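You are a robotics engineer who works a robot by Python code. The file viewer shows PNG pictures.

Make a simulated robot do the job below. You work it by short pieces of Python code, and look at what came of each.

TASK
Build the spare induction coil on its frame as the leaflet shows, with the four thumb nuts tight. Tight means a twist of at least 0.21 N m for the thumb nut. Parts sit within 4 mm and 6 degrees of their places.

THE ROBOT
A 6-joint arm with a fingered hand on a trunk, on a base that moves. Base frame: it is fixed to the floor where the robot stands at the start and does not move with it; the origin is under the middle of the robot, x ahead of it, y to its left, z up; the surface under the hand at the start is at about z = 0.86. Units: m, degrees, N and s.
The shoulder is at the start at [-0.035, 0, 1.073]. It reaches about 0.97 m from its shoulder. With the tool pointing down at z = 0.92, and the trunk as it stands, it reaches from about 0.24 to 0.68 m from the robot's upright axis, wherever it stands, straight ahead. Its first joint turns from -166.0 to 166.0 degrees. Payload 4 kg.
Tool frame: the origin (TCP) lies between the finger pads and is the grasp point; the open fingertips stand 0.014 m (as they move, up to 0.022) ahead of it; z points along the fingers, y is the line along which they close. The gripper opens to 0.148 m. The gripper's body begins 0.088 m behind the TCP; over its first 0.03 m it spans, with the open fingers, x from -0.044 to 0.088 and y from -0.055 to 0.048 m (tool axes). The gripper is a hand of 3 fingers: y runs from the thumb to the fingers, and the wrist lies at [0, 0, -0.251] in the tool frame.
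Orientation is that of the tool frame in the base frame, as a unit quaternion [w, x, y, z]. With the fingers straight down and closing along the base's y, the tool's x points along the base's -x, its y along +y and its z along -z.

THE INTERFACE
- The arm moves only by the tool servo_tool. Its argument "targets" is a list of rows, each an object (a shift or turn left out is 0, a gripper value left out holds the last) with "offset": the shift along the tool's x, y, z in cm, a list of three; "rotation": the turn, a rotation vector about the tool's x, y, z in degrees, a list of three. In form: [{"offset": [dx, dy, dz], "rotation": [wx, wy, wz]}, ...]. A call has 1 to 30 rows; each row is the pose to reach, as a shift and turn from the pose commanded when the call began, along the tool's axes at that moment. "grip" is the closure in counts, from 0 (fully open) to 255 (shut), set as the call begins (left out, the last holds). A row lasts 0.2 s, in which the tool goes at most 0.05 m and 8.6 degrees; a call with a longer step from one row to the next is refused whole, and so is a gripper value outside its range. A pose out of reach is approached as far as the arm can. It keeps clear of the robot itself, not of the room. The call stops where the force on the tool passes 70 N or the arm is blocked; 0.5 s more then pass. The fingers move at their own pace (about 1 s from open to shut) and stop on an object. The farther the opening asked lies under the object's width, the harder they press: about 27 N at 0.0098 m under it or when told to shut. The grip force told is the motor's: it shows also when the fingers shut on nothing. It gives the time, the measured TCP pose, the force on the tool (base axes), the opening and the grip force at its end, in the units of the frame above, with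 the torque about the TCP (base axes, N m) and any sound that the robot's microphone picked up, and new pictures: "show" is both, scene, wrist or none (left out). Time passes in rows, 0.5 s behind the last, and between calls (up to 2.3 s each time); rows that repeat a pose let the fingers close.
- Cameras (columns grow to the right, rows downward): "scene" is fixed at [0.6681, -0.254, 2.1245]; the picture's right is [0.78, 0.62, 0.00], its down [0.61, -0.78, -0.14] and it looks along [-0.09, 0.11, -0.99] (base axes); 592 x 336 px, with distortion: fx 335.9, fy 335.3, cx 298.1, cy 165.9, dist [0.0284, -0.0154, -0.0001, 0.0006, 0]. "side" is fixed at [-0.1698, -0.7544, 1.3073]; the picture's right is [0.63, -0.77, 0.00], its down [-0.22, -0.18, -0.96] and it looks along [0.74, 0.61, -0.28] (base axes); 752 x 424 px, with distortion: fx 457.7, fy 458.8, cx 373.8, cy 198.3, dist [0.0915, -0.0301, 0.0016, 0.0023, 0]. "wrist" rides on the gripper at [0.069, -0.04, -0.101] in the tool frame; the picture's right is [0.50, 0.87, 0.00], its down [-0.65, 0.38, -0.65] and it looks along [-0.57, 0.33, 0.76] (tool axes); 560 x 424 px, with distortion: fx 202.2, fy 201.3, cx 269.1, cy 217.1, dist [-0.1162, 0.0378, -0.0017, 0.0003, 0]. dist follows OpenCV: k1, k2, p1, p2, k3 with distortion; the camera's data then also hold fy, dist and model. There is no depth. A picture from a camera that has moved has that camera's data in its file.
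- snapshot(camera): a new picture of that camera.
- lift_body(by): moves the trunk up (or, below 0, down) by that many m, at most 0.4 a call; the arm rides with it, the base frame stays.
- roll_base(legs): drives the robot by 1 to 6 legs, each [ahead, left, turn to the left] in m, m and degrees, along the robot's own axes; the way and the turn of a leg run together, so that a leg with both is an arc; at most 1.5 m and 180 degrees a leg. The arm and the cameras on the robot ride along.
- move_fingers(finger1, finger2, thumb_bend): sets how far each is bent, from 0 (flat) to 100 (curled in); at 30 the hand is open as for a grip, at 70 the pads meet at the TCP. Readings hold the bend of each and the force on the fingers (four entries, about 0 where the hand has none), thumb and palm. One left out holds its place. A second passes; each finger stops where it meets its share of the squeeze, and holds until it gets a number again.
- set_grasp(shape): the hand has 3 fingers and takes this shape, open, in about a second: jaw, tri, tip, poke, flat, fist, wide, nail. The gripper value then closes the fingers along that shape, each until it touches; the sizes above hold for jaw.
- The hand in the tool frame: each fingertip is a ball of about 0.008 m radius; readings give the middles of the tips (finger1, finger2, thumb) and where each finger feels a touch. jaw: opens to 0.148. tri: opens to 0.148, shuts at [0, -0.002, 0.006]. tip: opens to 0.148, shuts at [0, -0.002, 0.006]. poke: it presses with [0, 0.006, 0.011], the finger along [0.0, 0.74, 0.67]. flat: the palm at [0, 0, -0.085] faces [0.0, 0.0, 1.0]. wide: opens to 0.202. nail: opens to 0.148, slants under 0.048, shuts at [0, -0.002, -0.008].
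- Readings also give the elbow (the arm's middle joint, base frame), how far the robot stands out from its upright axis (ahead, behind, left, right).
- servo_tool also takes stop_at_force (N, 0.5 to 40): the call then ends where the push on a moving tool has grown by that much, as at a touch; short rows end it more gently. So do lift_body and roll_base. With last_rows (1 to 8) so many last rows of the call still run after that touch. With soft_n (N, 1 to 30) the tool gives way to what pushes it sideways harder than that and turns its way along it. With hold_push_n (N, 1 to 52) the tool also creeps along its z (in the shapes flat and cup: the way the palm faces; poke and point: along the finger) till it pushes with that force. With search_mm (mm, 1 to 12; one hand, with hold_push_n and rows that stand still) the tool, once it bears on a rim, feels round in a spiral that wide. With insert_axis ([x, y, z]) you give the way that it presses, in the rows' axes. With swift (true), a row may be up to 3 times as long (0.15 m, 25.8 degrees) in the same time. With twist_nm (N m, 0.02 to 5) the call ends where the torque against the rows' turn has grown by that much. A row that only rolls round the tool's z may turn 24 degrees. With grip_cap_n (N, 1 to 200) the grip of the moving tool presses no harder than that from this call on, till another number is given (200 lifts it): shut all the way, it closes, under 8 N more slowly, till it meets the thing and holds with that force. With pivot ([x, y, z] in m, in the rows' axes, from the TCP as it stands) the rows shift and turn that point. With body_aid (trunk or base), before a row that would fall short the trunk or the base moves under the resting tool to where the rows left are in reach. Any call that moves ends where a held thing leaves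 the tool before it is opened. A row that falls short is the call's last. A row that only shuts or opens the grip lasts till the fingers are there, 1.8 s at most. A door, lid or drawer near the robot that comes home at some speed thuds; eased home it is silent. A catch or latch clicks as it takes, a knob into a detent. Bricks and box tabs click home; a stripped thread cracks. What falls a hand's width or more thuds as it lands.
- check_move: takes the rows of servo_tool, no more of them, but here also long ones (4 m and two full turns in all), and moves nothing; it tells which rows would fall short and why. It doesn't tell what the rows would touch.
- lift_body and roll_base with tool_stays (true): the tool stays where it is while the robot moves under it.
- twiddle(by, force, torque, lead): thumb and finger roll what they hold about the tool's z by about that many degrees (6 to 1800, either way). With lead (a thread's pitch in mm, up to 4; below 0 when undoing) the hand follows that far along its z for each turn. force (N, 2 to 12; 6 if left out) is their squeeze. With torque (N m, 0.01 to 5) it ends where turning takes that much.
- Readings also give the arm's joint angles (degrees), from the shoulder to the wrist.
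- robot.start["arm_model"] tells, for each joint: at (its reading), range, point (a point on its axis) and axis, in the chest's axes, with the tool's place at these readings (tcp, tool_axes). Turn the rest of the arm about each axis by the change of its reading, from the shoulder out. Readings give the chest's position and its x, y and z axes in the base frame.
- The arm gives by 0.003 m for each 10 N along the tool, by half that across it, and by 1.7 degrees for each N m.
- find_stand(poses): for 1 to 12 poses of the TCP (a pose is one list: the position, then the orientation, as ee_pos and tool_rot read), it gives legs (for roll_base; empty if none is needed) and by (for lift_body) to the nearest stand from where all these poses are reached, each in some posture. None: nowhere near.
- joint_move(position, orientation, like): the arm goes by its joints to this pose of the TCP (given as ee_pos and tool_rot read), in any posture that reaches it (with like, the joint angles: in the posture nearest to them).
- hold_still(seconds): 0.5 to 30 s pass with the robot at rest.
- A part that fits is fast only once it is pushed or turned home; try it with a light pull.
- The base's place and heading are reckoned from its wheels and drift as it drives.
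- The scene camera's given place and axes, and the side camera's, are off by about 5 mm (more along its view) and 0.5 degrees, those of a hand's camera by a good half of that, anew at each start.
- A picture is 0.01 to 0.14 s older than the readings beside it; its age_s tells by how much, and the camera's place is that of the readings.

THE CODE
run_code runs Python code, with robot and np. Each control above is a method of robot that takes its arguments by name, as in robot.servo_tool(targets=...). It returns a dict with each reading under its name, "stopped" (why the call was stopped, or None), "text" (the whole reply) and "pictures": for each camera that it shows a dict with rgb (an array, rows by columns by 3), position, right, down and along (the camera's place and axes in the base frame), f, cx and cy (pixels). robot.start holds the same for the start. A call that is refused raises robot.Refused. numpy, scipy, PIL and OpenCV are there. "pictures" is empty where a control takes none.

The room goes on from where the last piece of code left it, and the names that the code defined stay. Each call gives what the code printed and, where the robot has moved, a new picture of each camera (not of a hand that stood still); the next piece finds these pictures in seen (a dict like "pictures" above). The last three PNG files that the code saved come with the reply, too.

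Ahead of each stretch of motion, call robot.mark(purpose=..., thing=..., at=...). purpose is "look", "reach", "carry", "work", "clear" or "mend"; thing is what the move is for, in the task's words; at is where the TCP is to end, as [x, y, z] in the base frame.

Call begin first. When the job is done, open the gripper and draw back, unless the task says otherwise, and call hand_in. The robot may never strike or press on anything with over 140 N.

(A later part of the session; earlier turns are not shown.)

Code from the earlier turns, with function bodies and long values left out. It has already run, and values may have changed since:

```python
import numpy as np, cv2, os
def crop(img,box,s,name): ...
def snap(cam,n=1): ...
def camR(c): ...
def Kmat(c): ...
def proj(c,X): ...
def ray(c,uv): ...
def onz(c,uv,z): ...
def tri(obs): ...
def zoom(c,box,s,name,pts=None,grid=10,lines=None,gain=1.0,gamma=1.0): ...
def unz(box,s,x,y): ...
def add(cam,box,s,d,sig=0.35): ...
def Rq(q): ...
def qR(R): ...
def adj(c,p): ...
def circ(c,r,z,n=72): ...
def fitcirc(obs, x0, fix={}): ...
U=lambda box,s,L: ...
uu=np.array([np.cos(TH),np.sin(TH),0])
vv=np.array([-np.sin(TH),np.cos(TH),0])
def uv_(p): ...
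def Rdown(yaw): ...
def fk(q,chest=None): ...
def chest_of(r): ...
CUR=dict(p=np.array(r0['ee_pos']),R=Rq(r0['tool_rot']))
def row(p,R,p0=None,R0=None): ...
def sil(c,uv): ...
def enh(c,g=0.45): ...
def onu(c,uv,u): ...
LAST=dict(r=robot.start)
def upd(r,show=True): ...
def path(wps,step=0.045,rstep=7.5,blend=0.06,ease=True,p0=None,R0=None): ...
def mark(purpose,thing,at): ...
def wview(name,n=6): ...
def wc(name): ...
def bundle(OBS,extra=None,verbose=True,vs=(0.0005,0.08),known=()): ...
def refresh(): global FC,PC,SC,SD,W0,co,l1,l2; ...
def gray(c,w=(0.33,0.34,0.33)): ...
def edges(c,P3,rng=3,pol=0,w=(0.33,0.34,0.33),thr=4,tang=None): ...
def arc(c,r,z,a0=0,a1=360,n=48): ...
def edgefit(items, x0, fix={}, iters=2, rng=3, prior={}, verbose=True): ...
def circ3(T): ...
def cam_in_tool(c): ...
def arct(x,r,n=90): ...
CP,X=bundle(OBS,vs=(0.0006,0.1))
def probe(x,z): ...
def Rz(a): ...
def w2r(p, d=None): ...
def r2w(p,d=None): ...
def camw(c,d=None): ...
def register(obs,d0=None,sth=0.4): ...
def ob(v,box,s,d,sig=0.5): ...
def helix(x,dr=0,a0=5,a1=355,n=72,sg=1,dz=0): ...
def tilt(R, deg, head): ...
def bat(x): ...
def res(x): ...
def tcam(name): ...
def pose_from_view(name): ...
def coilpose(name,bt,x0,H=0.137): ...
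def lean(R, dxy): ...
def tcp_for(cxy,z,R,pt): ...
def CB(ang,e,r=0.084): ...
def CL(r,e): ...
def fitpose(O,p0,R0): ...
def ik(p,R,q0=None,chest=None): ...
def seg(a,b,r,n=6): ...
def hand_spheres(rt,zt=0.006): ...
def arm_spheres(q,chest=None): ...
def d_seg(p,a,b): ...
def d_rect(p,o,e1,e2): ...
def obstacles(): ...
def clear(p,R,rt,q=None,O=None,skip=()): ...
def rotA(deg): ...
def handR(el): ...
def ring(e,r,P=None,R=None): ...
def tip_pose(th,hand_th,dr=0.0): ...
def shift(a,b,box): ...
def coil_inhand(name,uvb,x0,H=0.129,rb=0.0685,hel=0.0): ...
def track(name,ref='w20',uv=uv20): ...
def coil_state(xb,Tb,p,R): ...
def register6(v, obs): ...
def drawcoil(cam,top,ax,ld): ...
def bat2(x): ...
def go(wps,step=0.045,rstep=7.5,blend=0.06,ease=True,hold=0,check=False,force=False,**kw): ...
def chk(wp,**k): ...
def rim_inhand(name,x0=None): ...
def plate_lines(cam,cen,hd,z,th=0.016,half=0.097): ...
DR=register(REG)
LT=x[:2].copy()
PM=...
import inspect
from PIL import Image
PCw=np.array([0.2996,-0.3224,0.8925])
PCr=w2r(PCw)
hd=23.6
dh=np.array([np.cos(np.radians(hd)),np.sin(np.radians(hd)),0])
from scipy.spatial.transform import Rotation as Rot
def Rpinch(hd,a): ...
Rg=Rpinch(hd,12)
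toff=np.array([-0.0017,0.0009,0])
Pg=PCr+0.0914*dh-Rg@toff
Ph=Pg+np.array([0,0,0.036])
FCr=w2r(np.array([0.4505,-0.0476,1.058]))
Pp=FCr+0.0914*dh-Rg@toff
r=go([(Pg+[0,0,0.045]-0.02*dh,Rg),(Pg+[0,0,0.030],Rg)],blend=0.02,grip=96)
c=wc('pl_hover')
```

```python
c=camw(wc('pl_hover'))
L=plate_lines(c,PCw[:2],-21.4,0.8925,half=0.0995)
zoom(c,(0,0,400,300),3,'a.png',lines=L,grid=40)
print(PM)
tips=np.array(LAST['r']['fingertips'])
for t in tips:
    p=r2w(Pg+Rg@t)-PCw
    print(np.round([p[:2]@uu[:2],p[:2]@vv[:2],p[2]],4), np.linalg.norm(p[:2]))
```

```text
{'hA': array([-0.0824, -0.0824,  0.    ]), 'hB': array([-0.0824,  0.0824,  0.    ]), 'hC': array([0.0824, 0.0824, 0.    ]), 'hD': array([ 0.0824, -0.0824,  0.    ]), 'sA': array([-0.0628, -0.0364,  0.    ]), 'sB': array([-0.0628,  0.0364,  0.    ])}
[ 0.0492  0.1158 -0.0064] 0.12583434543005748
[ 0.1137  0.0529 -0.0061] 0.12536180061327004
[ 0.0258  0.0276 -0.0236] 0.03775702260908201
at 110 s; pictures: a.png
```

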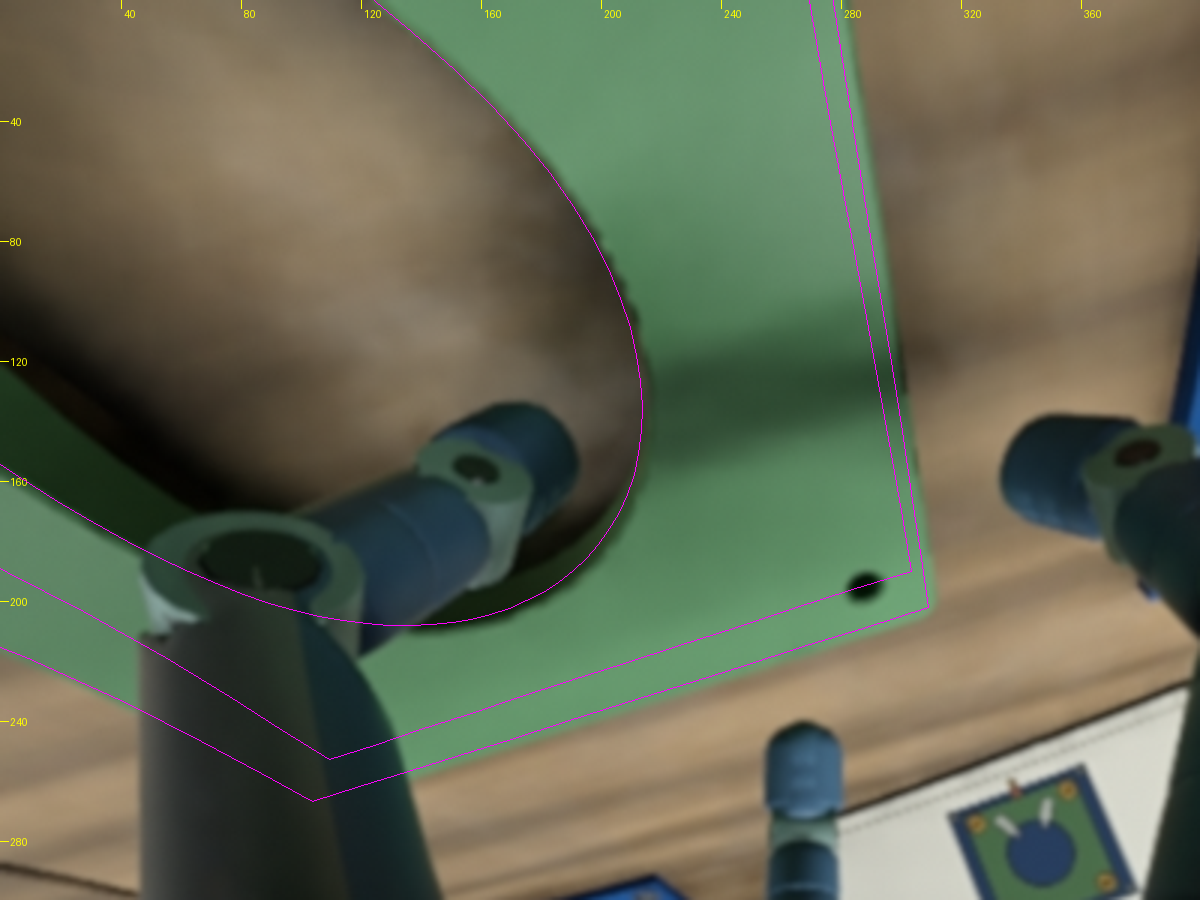

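```python
Pg2=Pg+np.array([0.0006,0.0016,0.0003])
mark('reach','top plate',Pg2.tolist())
r=go([(Pg2,Rg)],step=0.008,stop_at_force=3)
print(LAST['r']['fingertips'])
```

```text
t 111.8 p [0.3839, -0.2788, 0.8872] yaw 23.65 z-axis [ 0.1951  0.0839 -0.9772] F [0.2, 0.1, 0.2] T [0.02, 0.01, -0.02] w 0.0925 gf 0.1 stop None
   q [85.2, 42.2, 0.0, 80.2, 24.8, 63.2, -121.6] bend [45.0, 45.0, 45.0] ff [0.0, 0.0, 0.0, 0.0, 0.0, 0.0]
   >> joints allow a turn about the tool's z of: [290.0, -50.0]
[[0.0472, 0.0268, 0.0059], [-0.0471, 0.0273, 0.0067], [0.0003, -0.0537, 0.0061]]
at 112 s; pictures: scene, wrist, side
```

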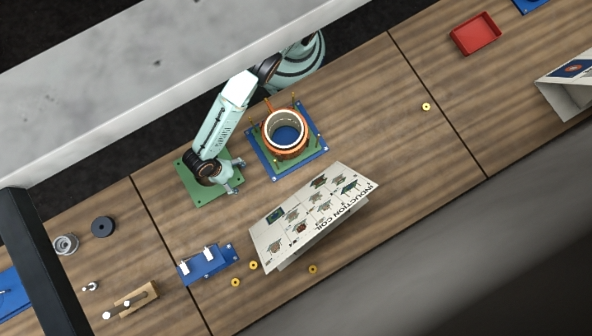

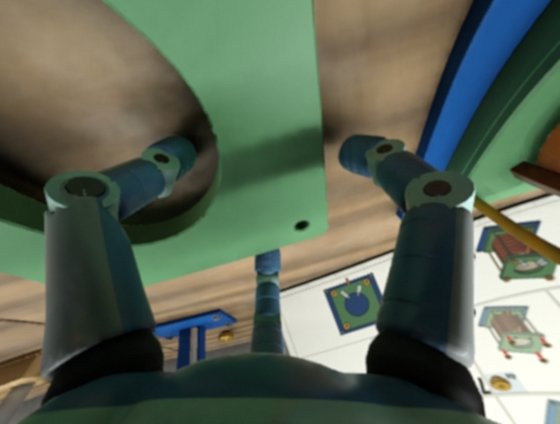

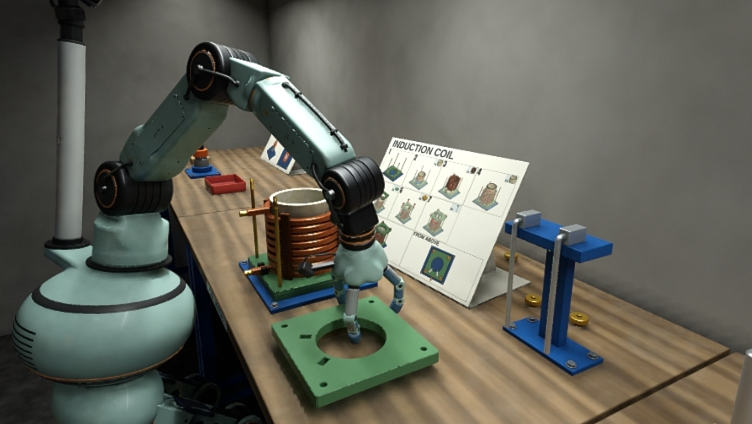

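```python
r=robot.servo_tool(targets=[{"offset":[0,0,0]}],grip=255); upd(r)
print(r['text'])
```

```text
t 114.1 p [0.3838, -0.2785, 0.8857] yaw 23.49 z-axis [ 0.199   0.0859 -0.9762] F [1.0, 0.2, -1.5] T [0.06, -0.16, -0.04] w 0.0653 gf 26.7 stop None
   q [85.3, 42.4, 0.0, 80.1, 25.1, 63.3, -121.8] bend [53.0, 49.0, 53.0] ff [23.7, 23.4, 0.0, 0.1, 25.1, 0.0]
   >> mean force: [0.31, 0.15, -0.03]
   >> touch: [[0.03, 0.0169, 0.0051], [-0.0369, 0.0207, 0.0053], [0.0004, -0.0331, 0.0]]
   >> joints allow a turn about the tool's z of: [290.0, -50.0]
time: 114.1
ee_pos: [0.3838, -0.2785, 0.8857]
tool_rot: [0.06, 0.545, 0.831, 0.091]
ft_force: [1.0, 0.2, -1.5]
mean force: [0.31, 0.15, -0.03]
torque: [0.06, -0.16, -0.04]
width: 0.0653
finger_force: 26.7
shape: jaw
bend: [53.0, 49.0, 53.0]
finger forces: [23.7, 23.4, 0.0, 0.1, 25.1, 0.0]
fingertips: [[0.0343, 0.0203, 0.0061], [-0.0394, 0.0237, 0.0064], [0.0, -0.0369, 0.0047]]
touch: [[0.03, 0.0169, 0.0051], [-0.0369, 0.0207, 0.0053], [0.0004, -0.0331, 0.0]]
joint angles: [85.3, 42.4, 0.0, 80.1, 25.1, 63.3, -121.8]
elbow: [0.3352, 0.0096, 1.2861]
joints allow a turn about the tool's z of: [290.0, -50.0]
trunk travel left (down, up): [-0.195, 0.122]
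robot x, y, heading: [0.3044, 0.286, 0.2]
stands out: [0.26, 0.31, 0.357, 0.64]
chest position: [0.2383, 0.2883, 1.0496]
chest axes: [[0.9835, 0.0018, -0.1809], [-0.0018, 1.0, 0.0003], [0.1809, 0.0, 0.9835]]
at 114 s; pictures: scene, wrist, side
```

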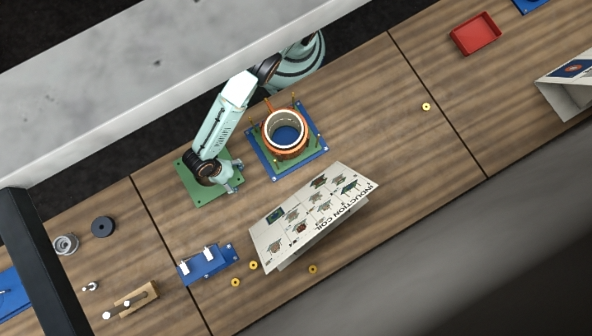

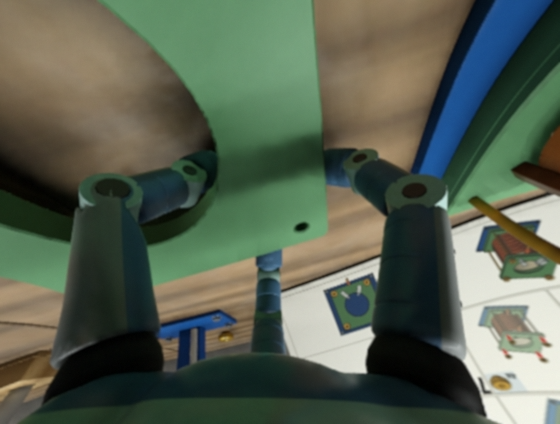

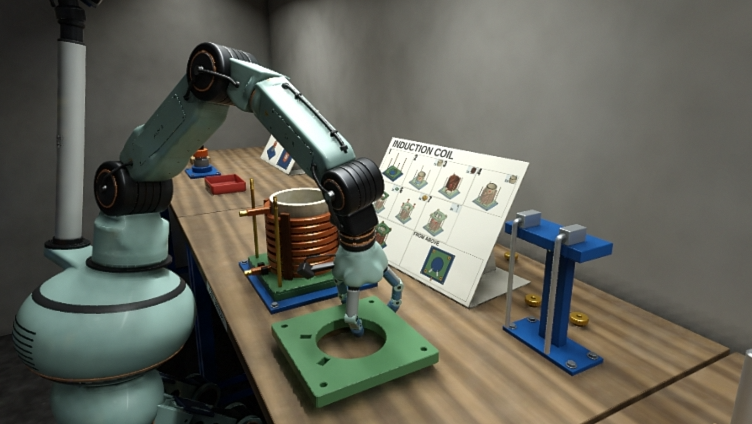

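```python
wview('pl_grip',4)
mark('carry','top plate',Pp.tolist())
P0=CUR['p'].copy(); R0=CUR['R'].copy()
rows=[row(P0+[0,0,dz],R0) for dz in (0.003,0.008,0.015,0.022,0.025,0.025,0.025)]
r=robot.servo_tool(targets=rows); upd(r)
print(r['fingertips'])
wview('pl_lift',4)
```

```text
t 116.5 p [0.382, -0.2791, 0.9108] yaw 23.45 z-axis [ 0.1896  0.0824 -0.9784] F [-0.1, -0.1, -9.8] T [0.42, -0.78, 0.0] w 0.0655 gf 26.8 stop None
   q [85.5, 40.3, 0.0, 79.2, 23.9, 65.7, -120.3] bend [54.0, 50.0, 53.0] ff [24.1, 22.5, 0.0, 0.1, 32.8, 0.0]
   >> mean force: [-0.18, 0.05, -9.91]
   >> touch: [[0.0299, 0.0139, 0.004], [-0.0378, 0.0185, 0.0038], [0.0001, -0.036, 0.004]]
   >> joints allow a turn about the tool's z of: [290.0, -50.0]
[[0.0324, 0.0162, 0.0049], [-0.0397, 0.022, 0.0055], [0.0005, -0.0404, 0.0063]]
at 117 s; pictures: scene, wrist, side
```

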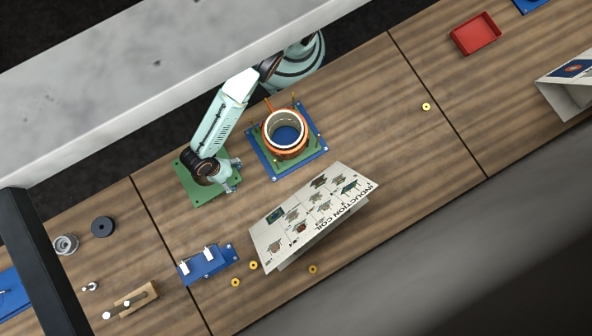

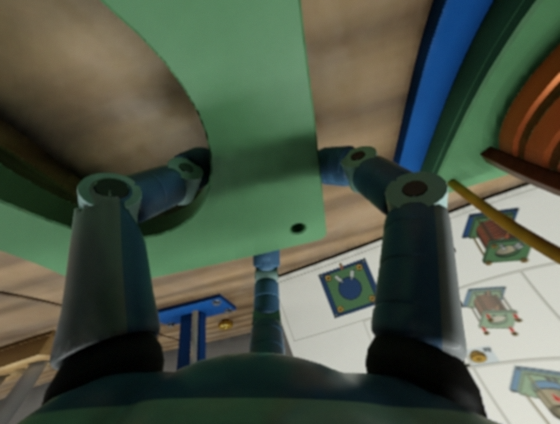

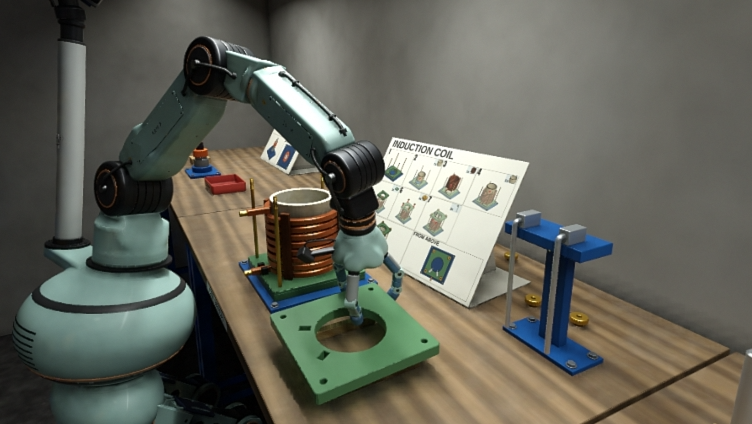

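```python
sd=adj(snap('side',6),CP[1]); sc=adj(snap('scene',6),CP[0])
print(sd.keys())
zoom(sd,(255,270,455,415),6,'a.png',grid=10)
zoom(sc,(165,125,255,215),10,'b.png',grid=10)
c=camw(wc('pl_lift'))
zoom(c,(0,0,400,300),3,'c.png',grid=20,gamma=0.7)
```

```text
dict_keys(['position', 'right', 'down', 'along', 'f', 'cx', 'cy', 'fy', 'dist', 'model', 'age_s', 'rgb', 'f64'])
at 117 s; pictures: a.png, b.png, c.png
```

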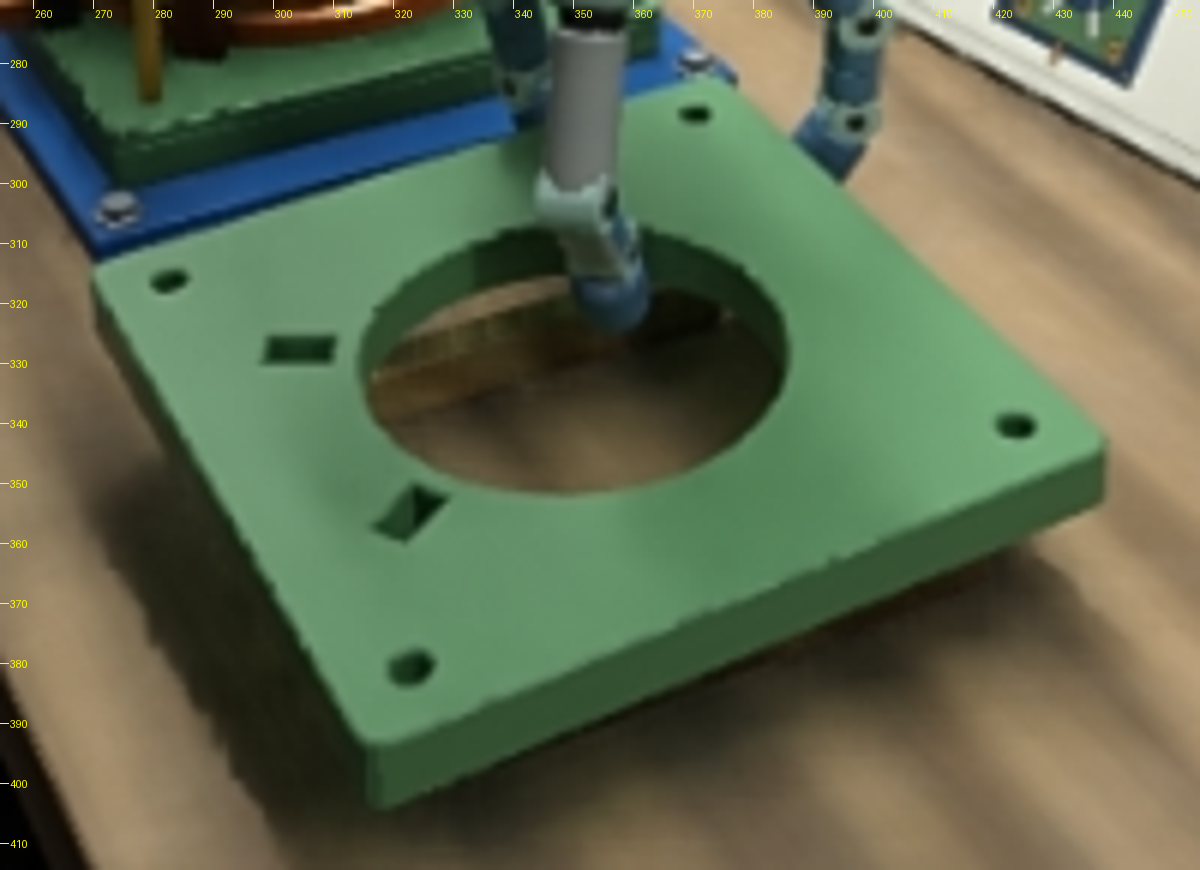

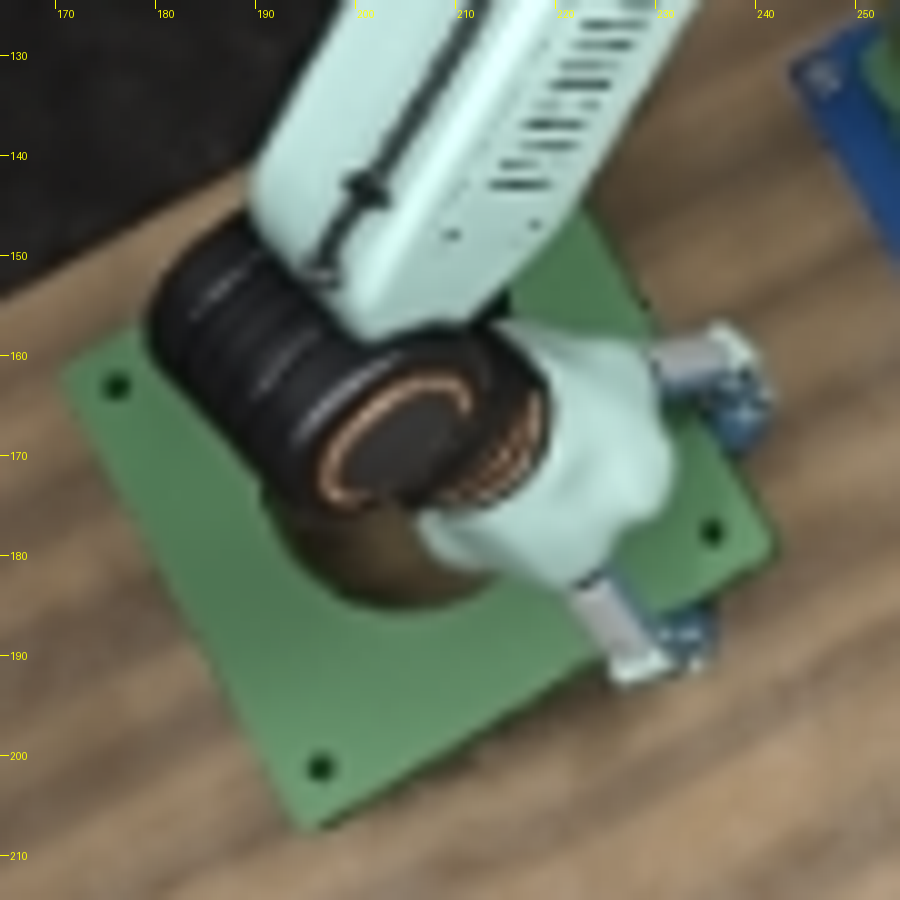

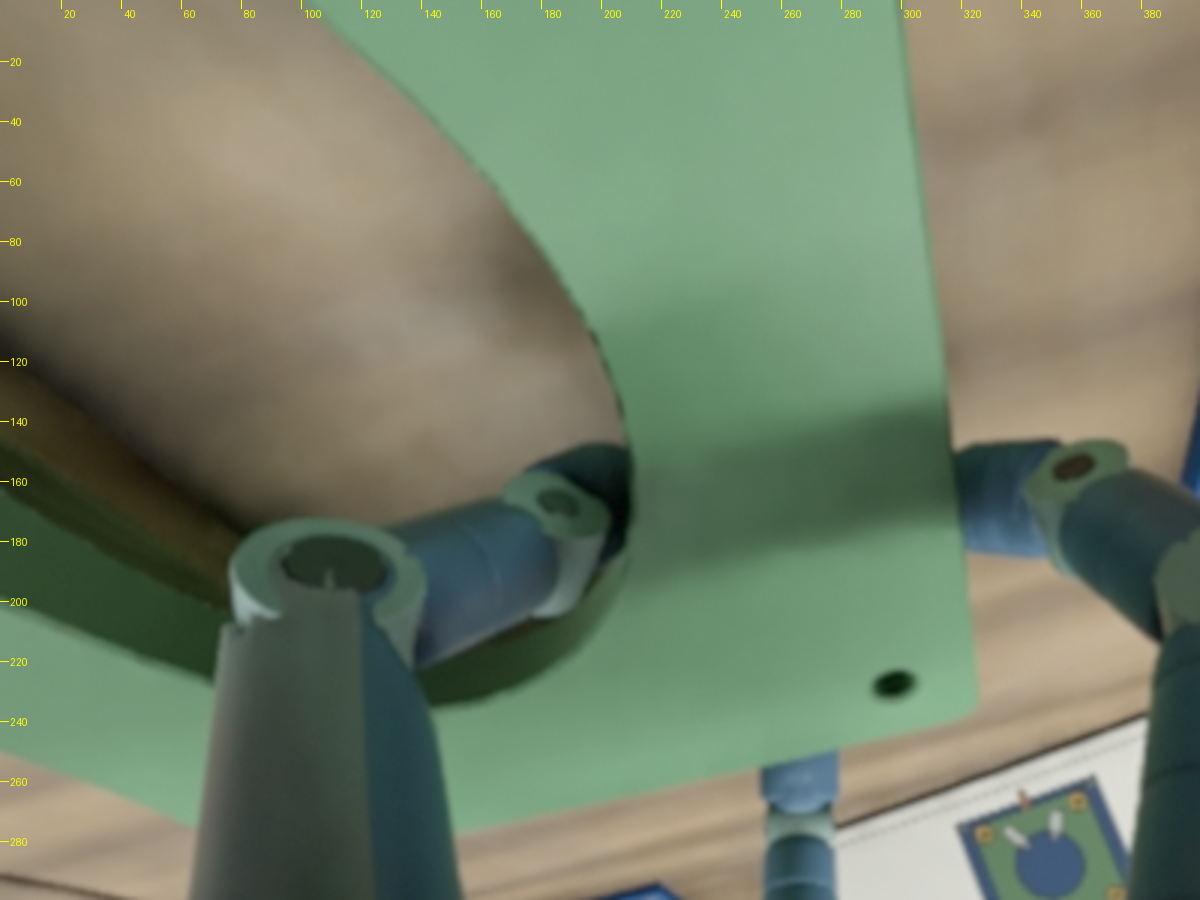

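```python
from scipy.optimize import least_squares
from scipy.ndimage import map_coordinates, gaussian_filter
def PR(x): # x: cx,cy,cz, yaw, tilt about x, about y  (deg) ; plate frame: X=u,Y=v,Z up, origin top centre
    return Rot.from_rotvec(np.radians([x[4],x[5],0])).as_matrix()@Rot.from_euler('z',x[3],degrees=True).as_matrix()
def PP(x,pts): return np.asarray(pts)@PR(x).T+x[:3]
def fitplate(obs,x0,edg=[],verbose=True):
    def res(x):
        o=[]
        for c,pt,uv,sig in obs:
            o+=list((proj(c,PP(x,[pt]))[0]-uv)/sig) if np.ndim(proj(c,PP(x,[pt])))==2 else list((proj(c,PP(x,[pt]))-uv)/sig)
        for c,pts,uv,n,sig in edg:
            o+=list(np.sum((proj(c,PP(x,pts))-uv)*n,axis=1)/sig)
        return np.array(o)
    s=least_squares(res,x0,x_scale=[.001,.001,.001,.3,.3,.3],loss='soft_l1')
    if verbose:
        cov=np.linalg.pinv(s.jac.T@s.jac)
        n=PR(s.x)[:,2]
        print('pose',np.round(s.x,4),'sd',np.round(np.sqrt(np.diag(cov)),4),'rms',np.sqrt(np.mean(res(s.x)**2)).round(2),'tilt',np.degrees(np.arccos(n[2])).round(2),'toward',np.degrees(np.arctan2(n[1],n[0])).round(1))
    return s.x,res(s.x)
def o_(c,box,s,d,sig=0.4): return [(c,PM[k],np.array(unz(box,s,*v)),sig) for k,v in d.items()]
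obs=o_(sd,(255,270,455,415),6,dict(hA=(412,667),hB=(169,280),hC=(695,114),hD=(1015,426)))+o_(sc,(165,125,255,215),10,dict(hA=(117,386),hC=(713,532),hD=(320,768)),0.25)
x,rs=fitplate(obs,np.array([0.2996,-0.3224,0.91,-21.5,0,0])); print(rs.round(1))
obs+=o_(c,(0,0,400,300),3,dict(hC=(894,685)),2)
x,rs=fitplate(obs,x); print(rs.round(1))
print(PP(x,[[-.0995,-.0995,-.016],[-.0995,.0995,-.016],[.0995,.0995,-.016],[.0995,-.0995,-.016]]))
```

```text
pose [  0.2963  -0.3254   0.9102 -21.0851   3.047   -3.8716] sd [0.0004 0.0004 0.0004 0.1822 0.2692 0.2622] rms 0.3 tilt 4.93 toward -141.8
[-0.4 -0.1 -0.2  0.1  0.2  0.   0.1 -0.1 -0.   0.3 -0.6  0.2  0.7  0. ]
pose [  0.2963  -0.3253   0.9102 -21.096    3.0776  -3.9512] sd [0.0004 0.0004 0.0004 0.1819 0.2731 0.2658] rms 0.63 tilt 5.01 toward -142.1
[-0.4 -0.  -0.2 -0.   0.3 -0.3  0.1 -0.2  0.1  0.3 -0.5  0.2  0.8  0.  -1.9 -1.1]
[[ 0.1692 -0.3811  0.8824]
 [ 0.2403 -0.1959  0.8973]
 [ 0.4257 -0.2678  0.9062]
 [ 0.3546 -0.453   0.8913]]
at 117 s; pictures: none, as the robot has not moved
```

```python
def inhand(x):  # plate pose in the tool frame (world->reckoned)
    o=w2r(x[:3].copy()); Rp=Rot.from_euler('z',DR[2] if abs(DR[2])>0.01 else np.degrees(DR[2]),degrees=True).as_matrix()@PR(x)
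    return CUR['R'].T@(o-CUR['p']), CUR['R'].T@Rp
print(DR, w2r(np.array([1.,0,0]))-w2r(np.array([0.,0,0])))
def inhand(x):
    o=w2r(x[:3].copy()); Rp=np.column_stack([w2r(x[:3]+PR(x)[:,i])-o for i in range(3)])
    return CUR['R'].T@(o-CUR['p']), CUR['R'].T@Rp
po,Ro=inhand(x); print(po,Ro)
def tool_for(cw,yaw,po,Ro,tl=(0,0)):
    xx=np.array([*cw,yaw,*tl]); o=w2r(xx[:3].copy()); Rp=np.column_stack([w2r(xx[:3]+PR(xx)[:,i])-o for i in range(3)])
    R=Rp@Ro.T
    return o-R@po,R
p1,R1=tool_for([0.300,-0.318,0.950],-21.5,po,Ro)
print(p1,R1)
r=go([(p1,R1)],step=0.012,rstep=2,hold=1)
print(LAST['r']['fingertips'])
wview('pl_lift2',4)
a=wc('pl_lift')['rgb'].astype(float); b=wc('pl_lift2')['rgb'].astype(float)
im=np.dstack([a[...,1]-a[...,0],b[...,1]-b[...,0],b[...,1]-b[...,0]])*2+100
Image.fromarray(np.clip(im,0,255).astype(np.uint8)[:320,:420]).resize((1260,960),Image.BICUBIC).save('a.png')
```

```text
[ 0.0029  0.0045 -0.0012] [ 1.     -0.0012  0.    ]
[-0.005  -0.0913 -0.0187] [[-0.7028  0.711  -0.0216]
 [ 0.7039  0.6995  0.1233]
 [ 0.1027  0.0715 -0.9921]]
[ 0.3857 -0.2726  0.9426] [[-0.3922  0.9118  0.1218]
 [ 0.9196  0.3918  0.0287]
 [-0.0216  0.1233 -0.9921]]
t 117.9 p [0.3869, -0.2716, 0.9456] yaw 23.62 z-axis [ 0.1221  0.0298 -0.9921] F [-0.2, -0.1, -9.1] T [0.4, -0.75, 0.0] w 0.066 gf 27.2 stop None
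   q [83.9, 34.9, 0.0, 81.7, 19.4, 64.4, -116.2] bend [55.0, 50.0, 53.0] ff [23.5, 21.3, 0.0, 0.0, 33.3, 0.0]
   >> touch: [[0.0302, 0.0142, 0.0034], [-0.0368, 0.0183, 0.0032], [0.0005, -0.0358, 0.0055]]
   >> joints allow a turn about the tool's z of: [280.0, -50.0]
[[0.0334, 0.0175, 0.0051], [-0.0404, 0.0209, 0.0054], [0.0005, -0.0404, 0.0063]]
at 118 s; pictures: scene, wrist, side, a.png
```

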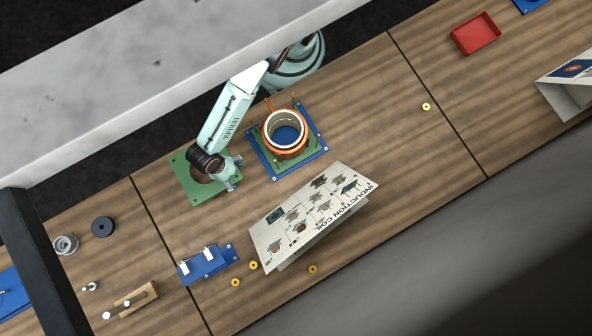

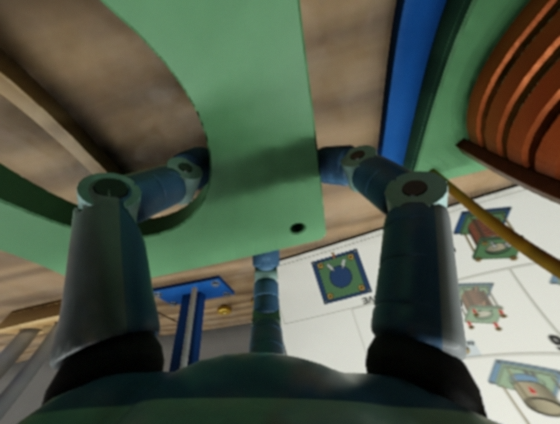

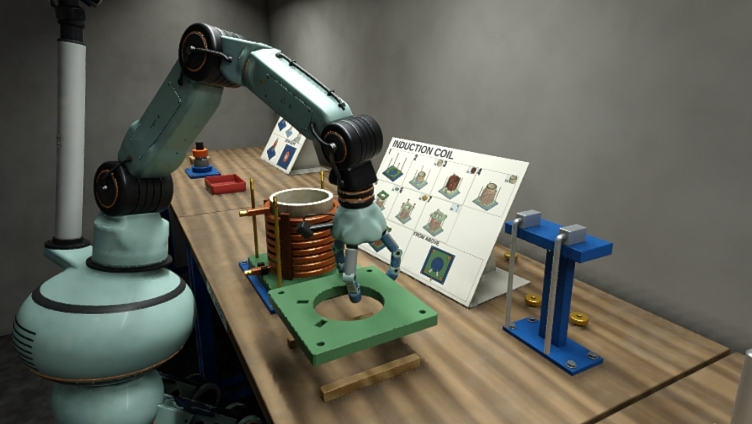

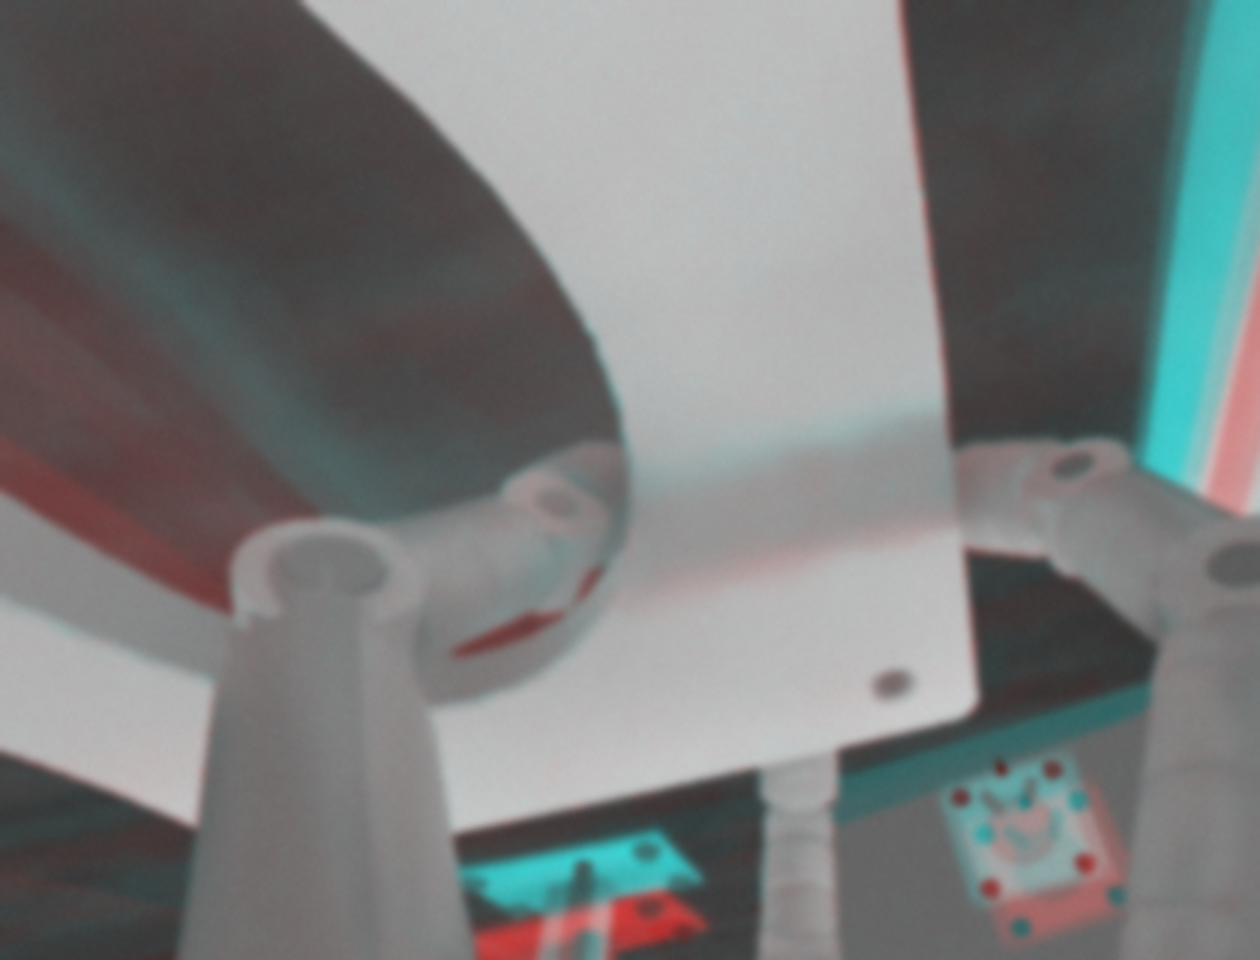

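```python
FCw=np.array([0.4505,-0.0476])
pa,Ra=tool_for([0.312,-0.285,1.125],-21.5,po,Ro)
pb,Rb=tool_for([*FCw,1.125],-21.5,po,Ro)
pc,Rc=tool_for([*FCw,1.105],-21.5,po,Ro)
mark('carry','top plate',tool_for([*FCw,1.058],-21.5,po,Ro)[0].tolist())
r=go([(pa,Ra),(pb,Rb),(pc,Rc)],step=0.032,blend=0.05,hold=1)
print(pc, LAST['r']['fingertips'])
wview('pl_over',4)
sd=adj(snap('side',6),CP[1]); sc=adj(snap('scene',6),CP[0])
```

```text
t 120.7 p [0.4717, -0.114, 1.1165] yaw 22.98 z-axis [ 0.1097  0.0063 -0.9939] F [-0.5, -0.3, 0.3] T [0.02, -0.01, 0.0] w 0.0048 gf 0.1 stop stopped in row 12: the held thing left the tool; the commanded pose is now the measured one
   q [74.0, 5.4, 0.0, 94.1, 16.5, 76.7, -100.3] bend [66.0, 65.0, 70.0] ff [0.0, 0.1, 0.0, 0.1, 0.1, 0.0]
   >> joints allow a turn about the tool's z of: [270.0, -70.0]
   >> stopped in row 12: the held thing left the tool; the commanded pose is now the measured one
[ 0.5365 -0.0023  1.0976] [[0.0122, 0.0079, 0.0052], [-0.0143, 0.0093, 0.006], [-0.0002, -0.0093, 0.0054]]
at 121 s; pictures: scene, wrist, side
```

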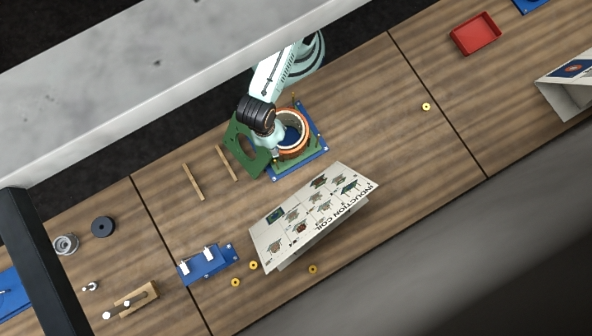

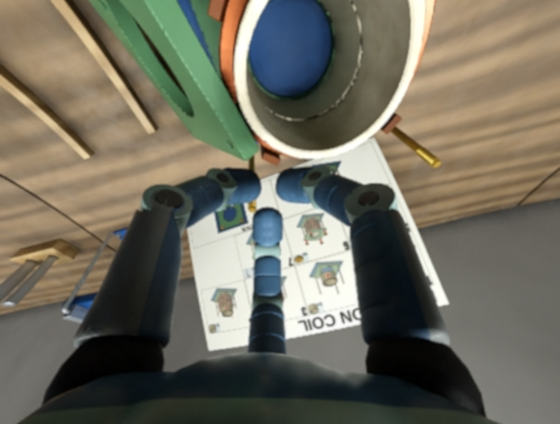

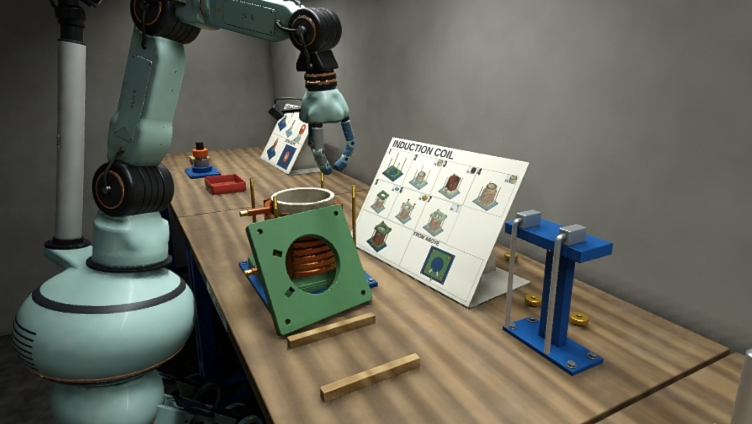

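```python
print(LAST['r']['text'])
sd=adj(snap('side',6),CP[1]); sc=adj(snap('scene',6),CP[0])
zoom(sd,(225,165,395,355),6,'a.png',grid=10)
zoom(sc,(200,85,340,195),8,'b.png',grid=10)
wview('pl_fell',4)
c=camw(wc('pl_fell'))
zoom(c,(60,0,460,220),3,'c.png',grid=20,gamma=0.8)
```

```text
time: 120.7
ee_pos: [0.4717, -0.114, 1.1165]
tool_rot: [0.044, 0.552, 0.832, 0.033]
ft_force: [-0.5, -0.3, 0.3]
torque: [0.02, -0.01, 0.0]
width: 0.0048
finger_force: 0.1
shape: jaw
bend: [66.0, 65.0, 70.0]
finger forces: [0.0, 0.1, 0.0, 0.1, 0.1, 0.0]
fingertips: [[0.0122, 0.0079, 0.0052], [-0.0143, 0.0093, 0.006], [-0.0002, -0.0093, 0.0054]]
joint angles: [74.0, 5.4, 0.0, 94.1, 16.5, 76.7, -100.3]
elbow: [0.3549, 0.2185, 1.4041]
joints allow a turn about the tool's z of: [270.0, -70.0]
trunk travel left (down, up): [-0.195, 0.122]
robot x, y, heading: [0.3043, 0.2858, 0.2]
stands out: [0.26, 0.31, 0.356, 0.455]
chest position: [0.2378, 0.2885, 1.0487]
chest axes: [[0.9836, 0.002, -0.1805], [-0.0018, 1.0, 0.0011], [0.1805, -0.0007, 0.9836]]
stopped in row 12: the held thing left the tool; the commanded pose is now the measured one
at 121 s; pictures: a.png, b.png, c.png
```

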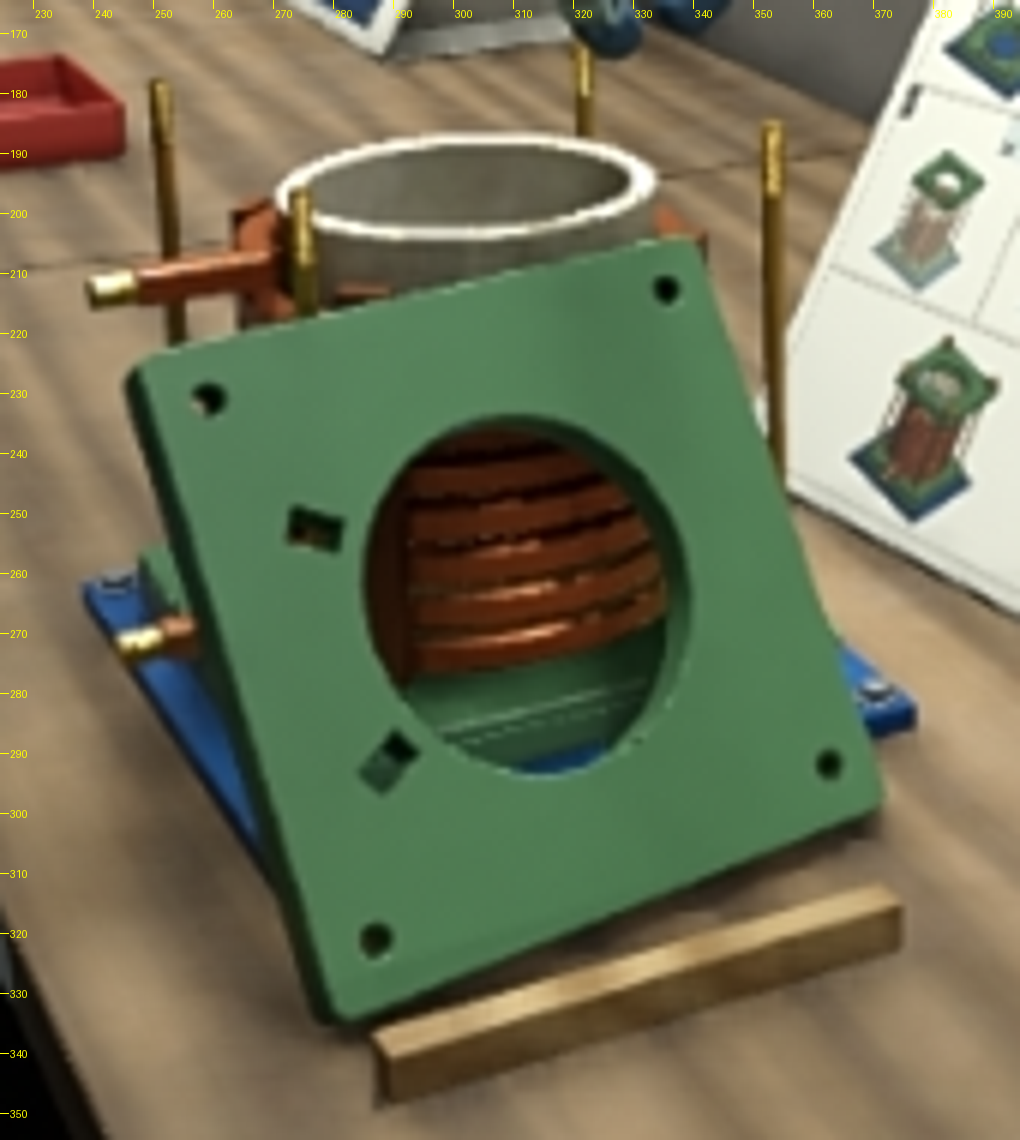

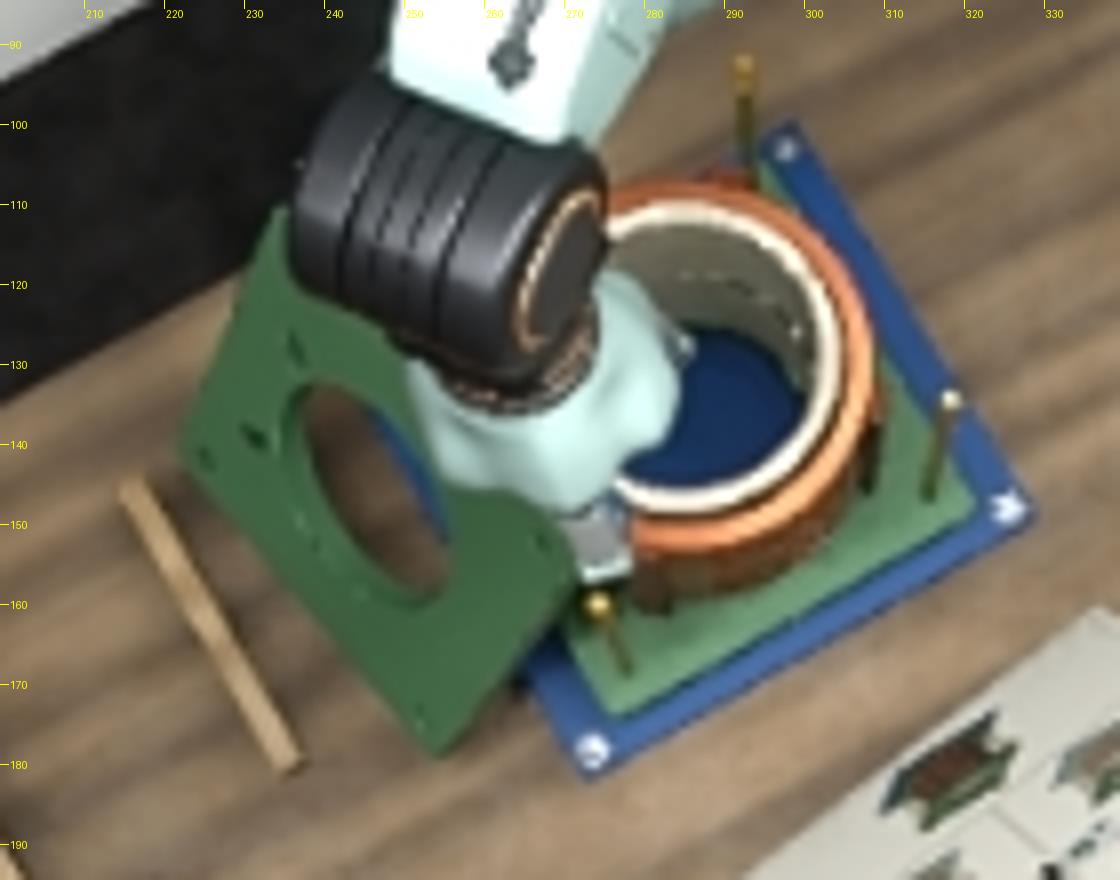

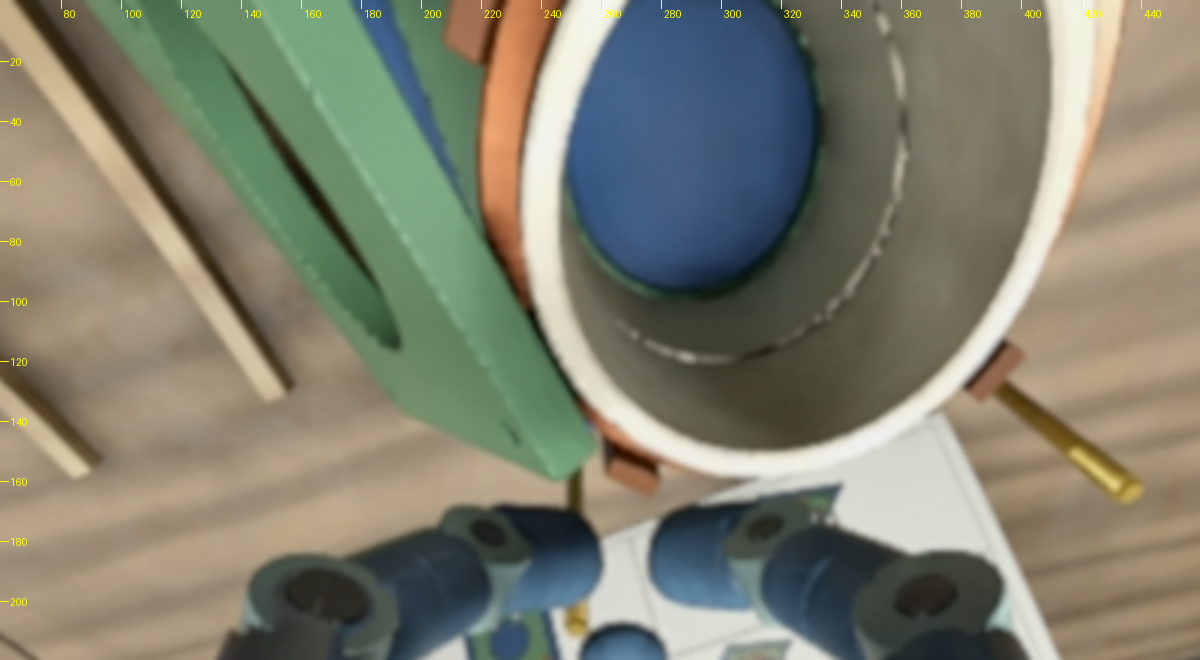

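```python
obs=o_(sd,(225,165,395,355),6,dict(hA=(376,939),hB=(209,398),hC=(666,289),hD=(829,764),sA=(389,762),sB=(315,529)))+o_(sc,(200,85,340,195),8,dict(hA=(205,458),hC=(542,542),hD=(421,718),sA=(254,438),sB=(296,349)),0.5)
xf,rs=fitplate(obs,np.array([0.35,-0.17,0.95,-21.5,50,-20])); print(rs.round(1))
H=0.0995
cs=PP(xf,[[-H,-H,-.016],[-H,H,-.016],[H,H,-.016],[H,-H,-.016],[0,0,0],[0,0,-.016]])
print(np.column_stack([cs[:,:2]@uu[:2],cs[:,:2]@vv[:2],cs[:,2]]))
print(PR(xf))
def plines(x,half=0.0995):
    t=np.linspace(0,2*np.pi,60)
    L=[]
    for z in (0,-0.016):
        sq=np.array([[-half,-half,z],[-half,half,z],[half,half,z],[half,-half,z],[-half,-half,z]])
        L.append(np.vstack([np.linspace(sq[i],sq[i+1],15) for i in range(4)]))
    L.append(np.column_stack([0.056*np.cos(t),0.056*np.sin(t),0*t]))
    for k in 'ABCD': L.append(PM['h'+k]+np.column_stack([0.0054*np.cos(t),0.0054*np.sin(t),0*t]))
    return [PP(x,l) for l in L]
print(LT)
t=np.linspace(0,2*np.pi,80)
def ring(c,r): return np.array(c)+np.column_stack([r*np.cos(t),r*np.sin(t),0*t])
Lc=[ring([LT[0],LT[1],1.0423],0.058),ring([LT[0],LT[1],1.0423],0.066)]
c=camw(wc('pl_fell'))
print(type(L[0]),np.shape(L[0]))
zoom(c,(60,0,460,220),3,'c.png',grid=20,lines=[proj(c,l) for l in plines(xf)+Lc])
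zoom(sd,(225,165,395,355),6,'a.png',grid=10,lines=[proj(sd,l) for l in plines(xf)+Lc])
zoom(sc,(200,85,340,195),8,'b.png',grid=10,lines=[proj(sc,l) for l in plines(xf)+Lc])
for j in robot.start['arm_model']['joints'] if 'joints' in robot.start['arm_model'] else [robot.start['arm_model']]: print(j)
```

```text
pose [  0.3643  -0.1712   0.9537 -11.501   56.6792 -11.499 ] sd [0.0005 0.0006 0.0005 0.3298 0.5517 0.4931] rms 0.26 tilt 57.83 toward -101.5
[ 0.1 -0.1 -0.2  0.  -0.   0.2  0.2 -0.  -0.1  0.3 -0.1 -0.5 -0.2 -0.1 -0.2  0.3  0.8  0.3  0.  -0.3 -0.2 -0. ]
[[ 0.3105 -0.082   0.861 ]
 [ 0.2922  0.0224  1.0294]
 [ 0.4881  0.057   1.0293]
 [ 0.5065 -0.0474  0.8609]
 [ 0.4017 -0.0258  0.9537]
 [ 0.3993 -0.0125  0.9452]]
[[ 0.98    0.1064 -0.1683]
 [-0.1991  0.5216 -0.8296]
 [-0.0005  0.8465  0.5324]]
[ 0.4495 -0.0485]
<class 'numpy.ndarray'> (12, 2)
{'at': [51.69, 5.07, 0.0, 68.55, 7.75, 100.21, -139.91], 'range': [[-164.0, 164.0], [-84.0, 118.0], [0.0, 0.0], [2.0, 147.0], [-164.0, 164.0], [-115.0, 115.0], [-172.0, 172.0]], 'point': [[0.03, 0.0, -0.1675], [0.03, 0.0, 0.0], [0.0362, -0.0078, 0.1119], [0.074, -0.0557, 0.3696], [0.1331, -0.1305, 0.4372], [0.2729, -0.3075, 0.5035], [0.2847, -0.3075, 0.4345]], 'axis': [[0.0, 0.0, -1.0], [0.7847, 0.6199, 0.0], [0.0, 0.0, 0.0], [0.7847, 0.6199, 0.0], [0.5947, -0.7528, 0.282], [0.754, 0.6441, 0.1294], [0.1692, -0.0001, -0.9856]], 'slides': [False, False, False, False, False, False, False], 'tcp': [0.3153, -0.3075, 0.2564], 'tool_axes': [[-0.9856, -0.0002, -0.1692], [-0.0002, 1.0, -0.0001], [0.1692, -0.0001, -0.9856]]}
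at 121 s; pictures: c.png, a.png, b.png
```

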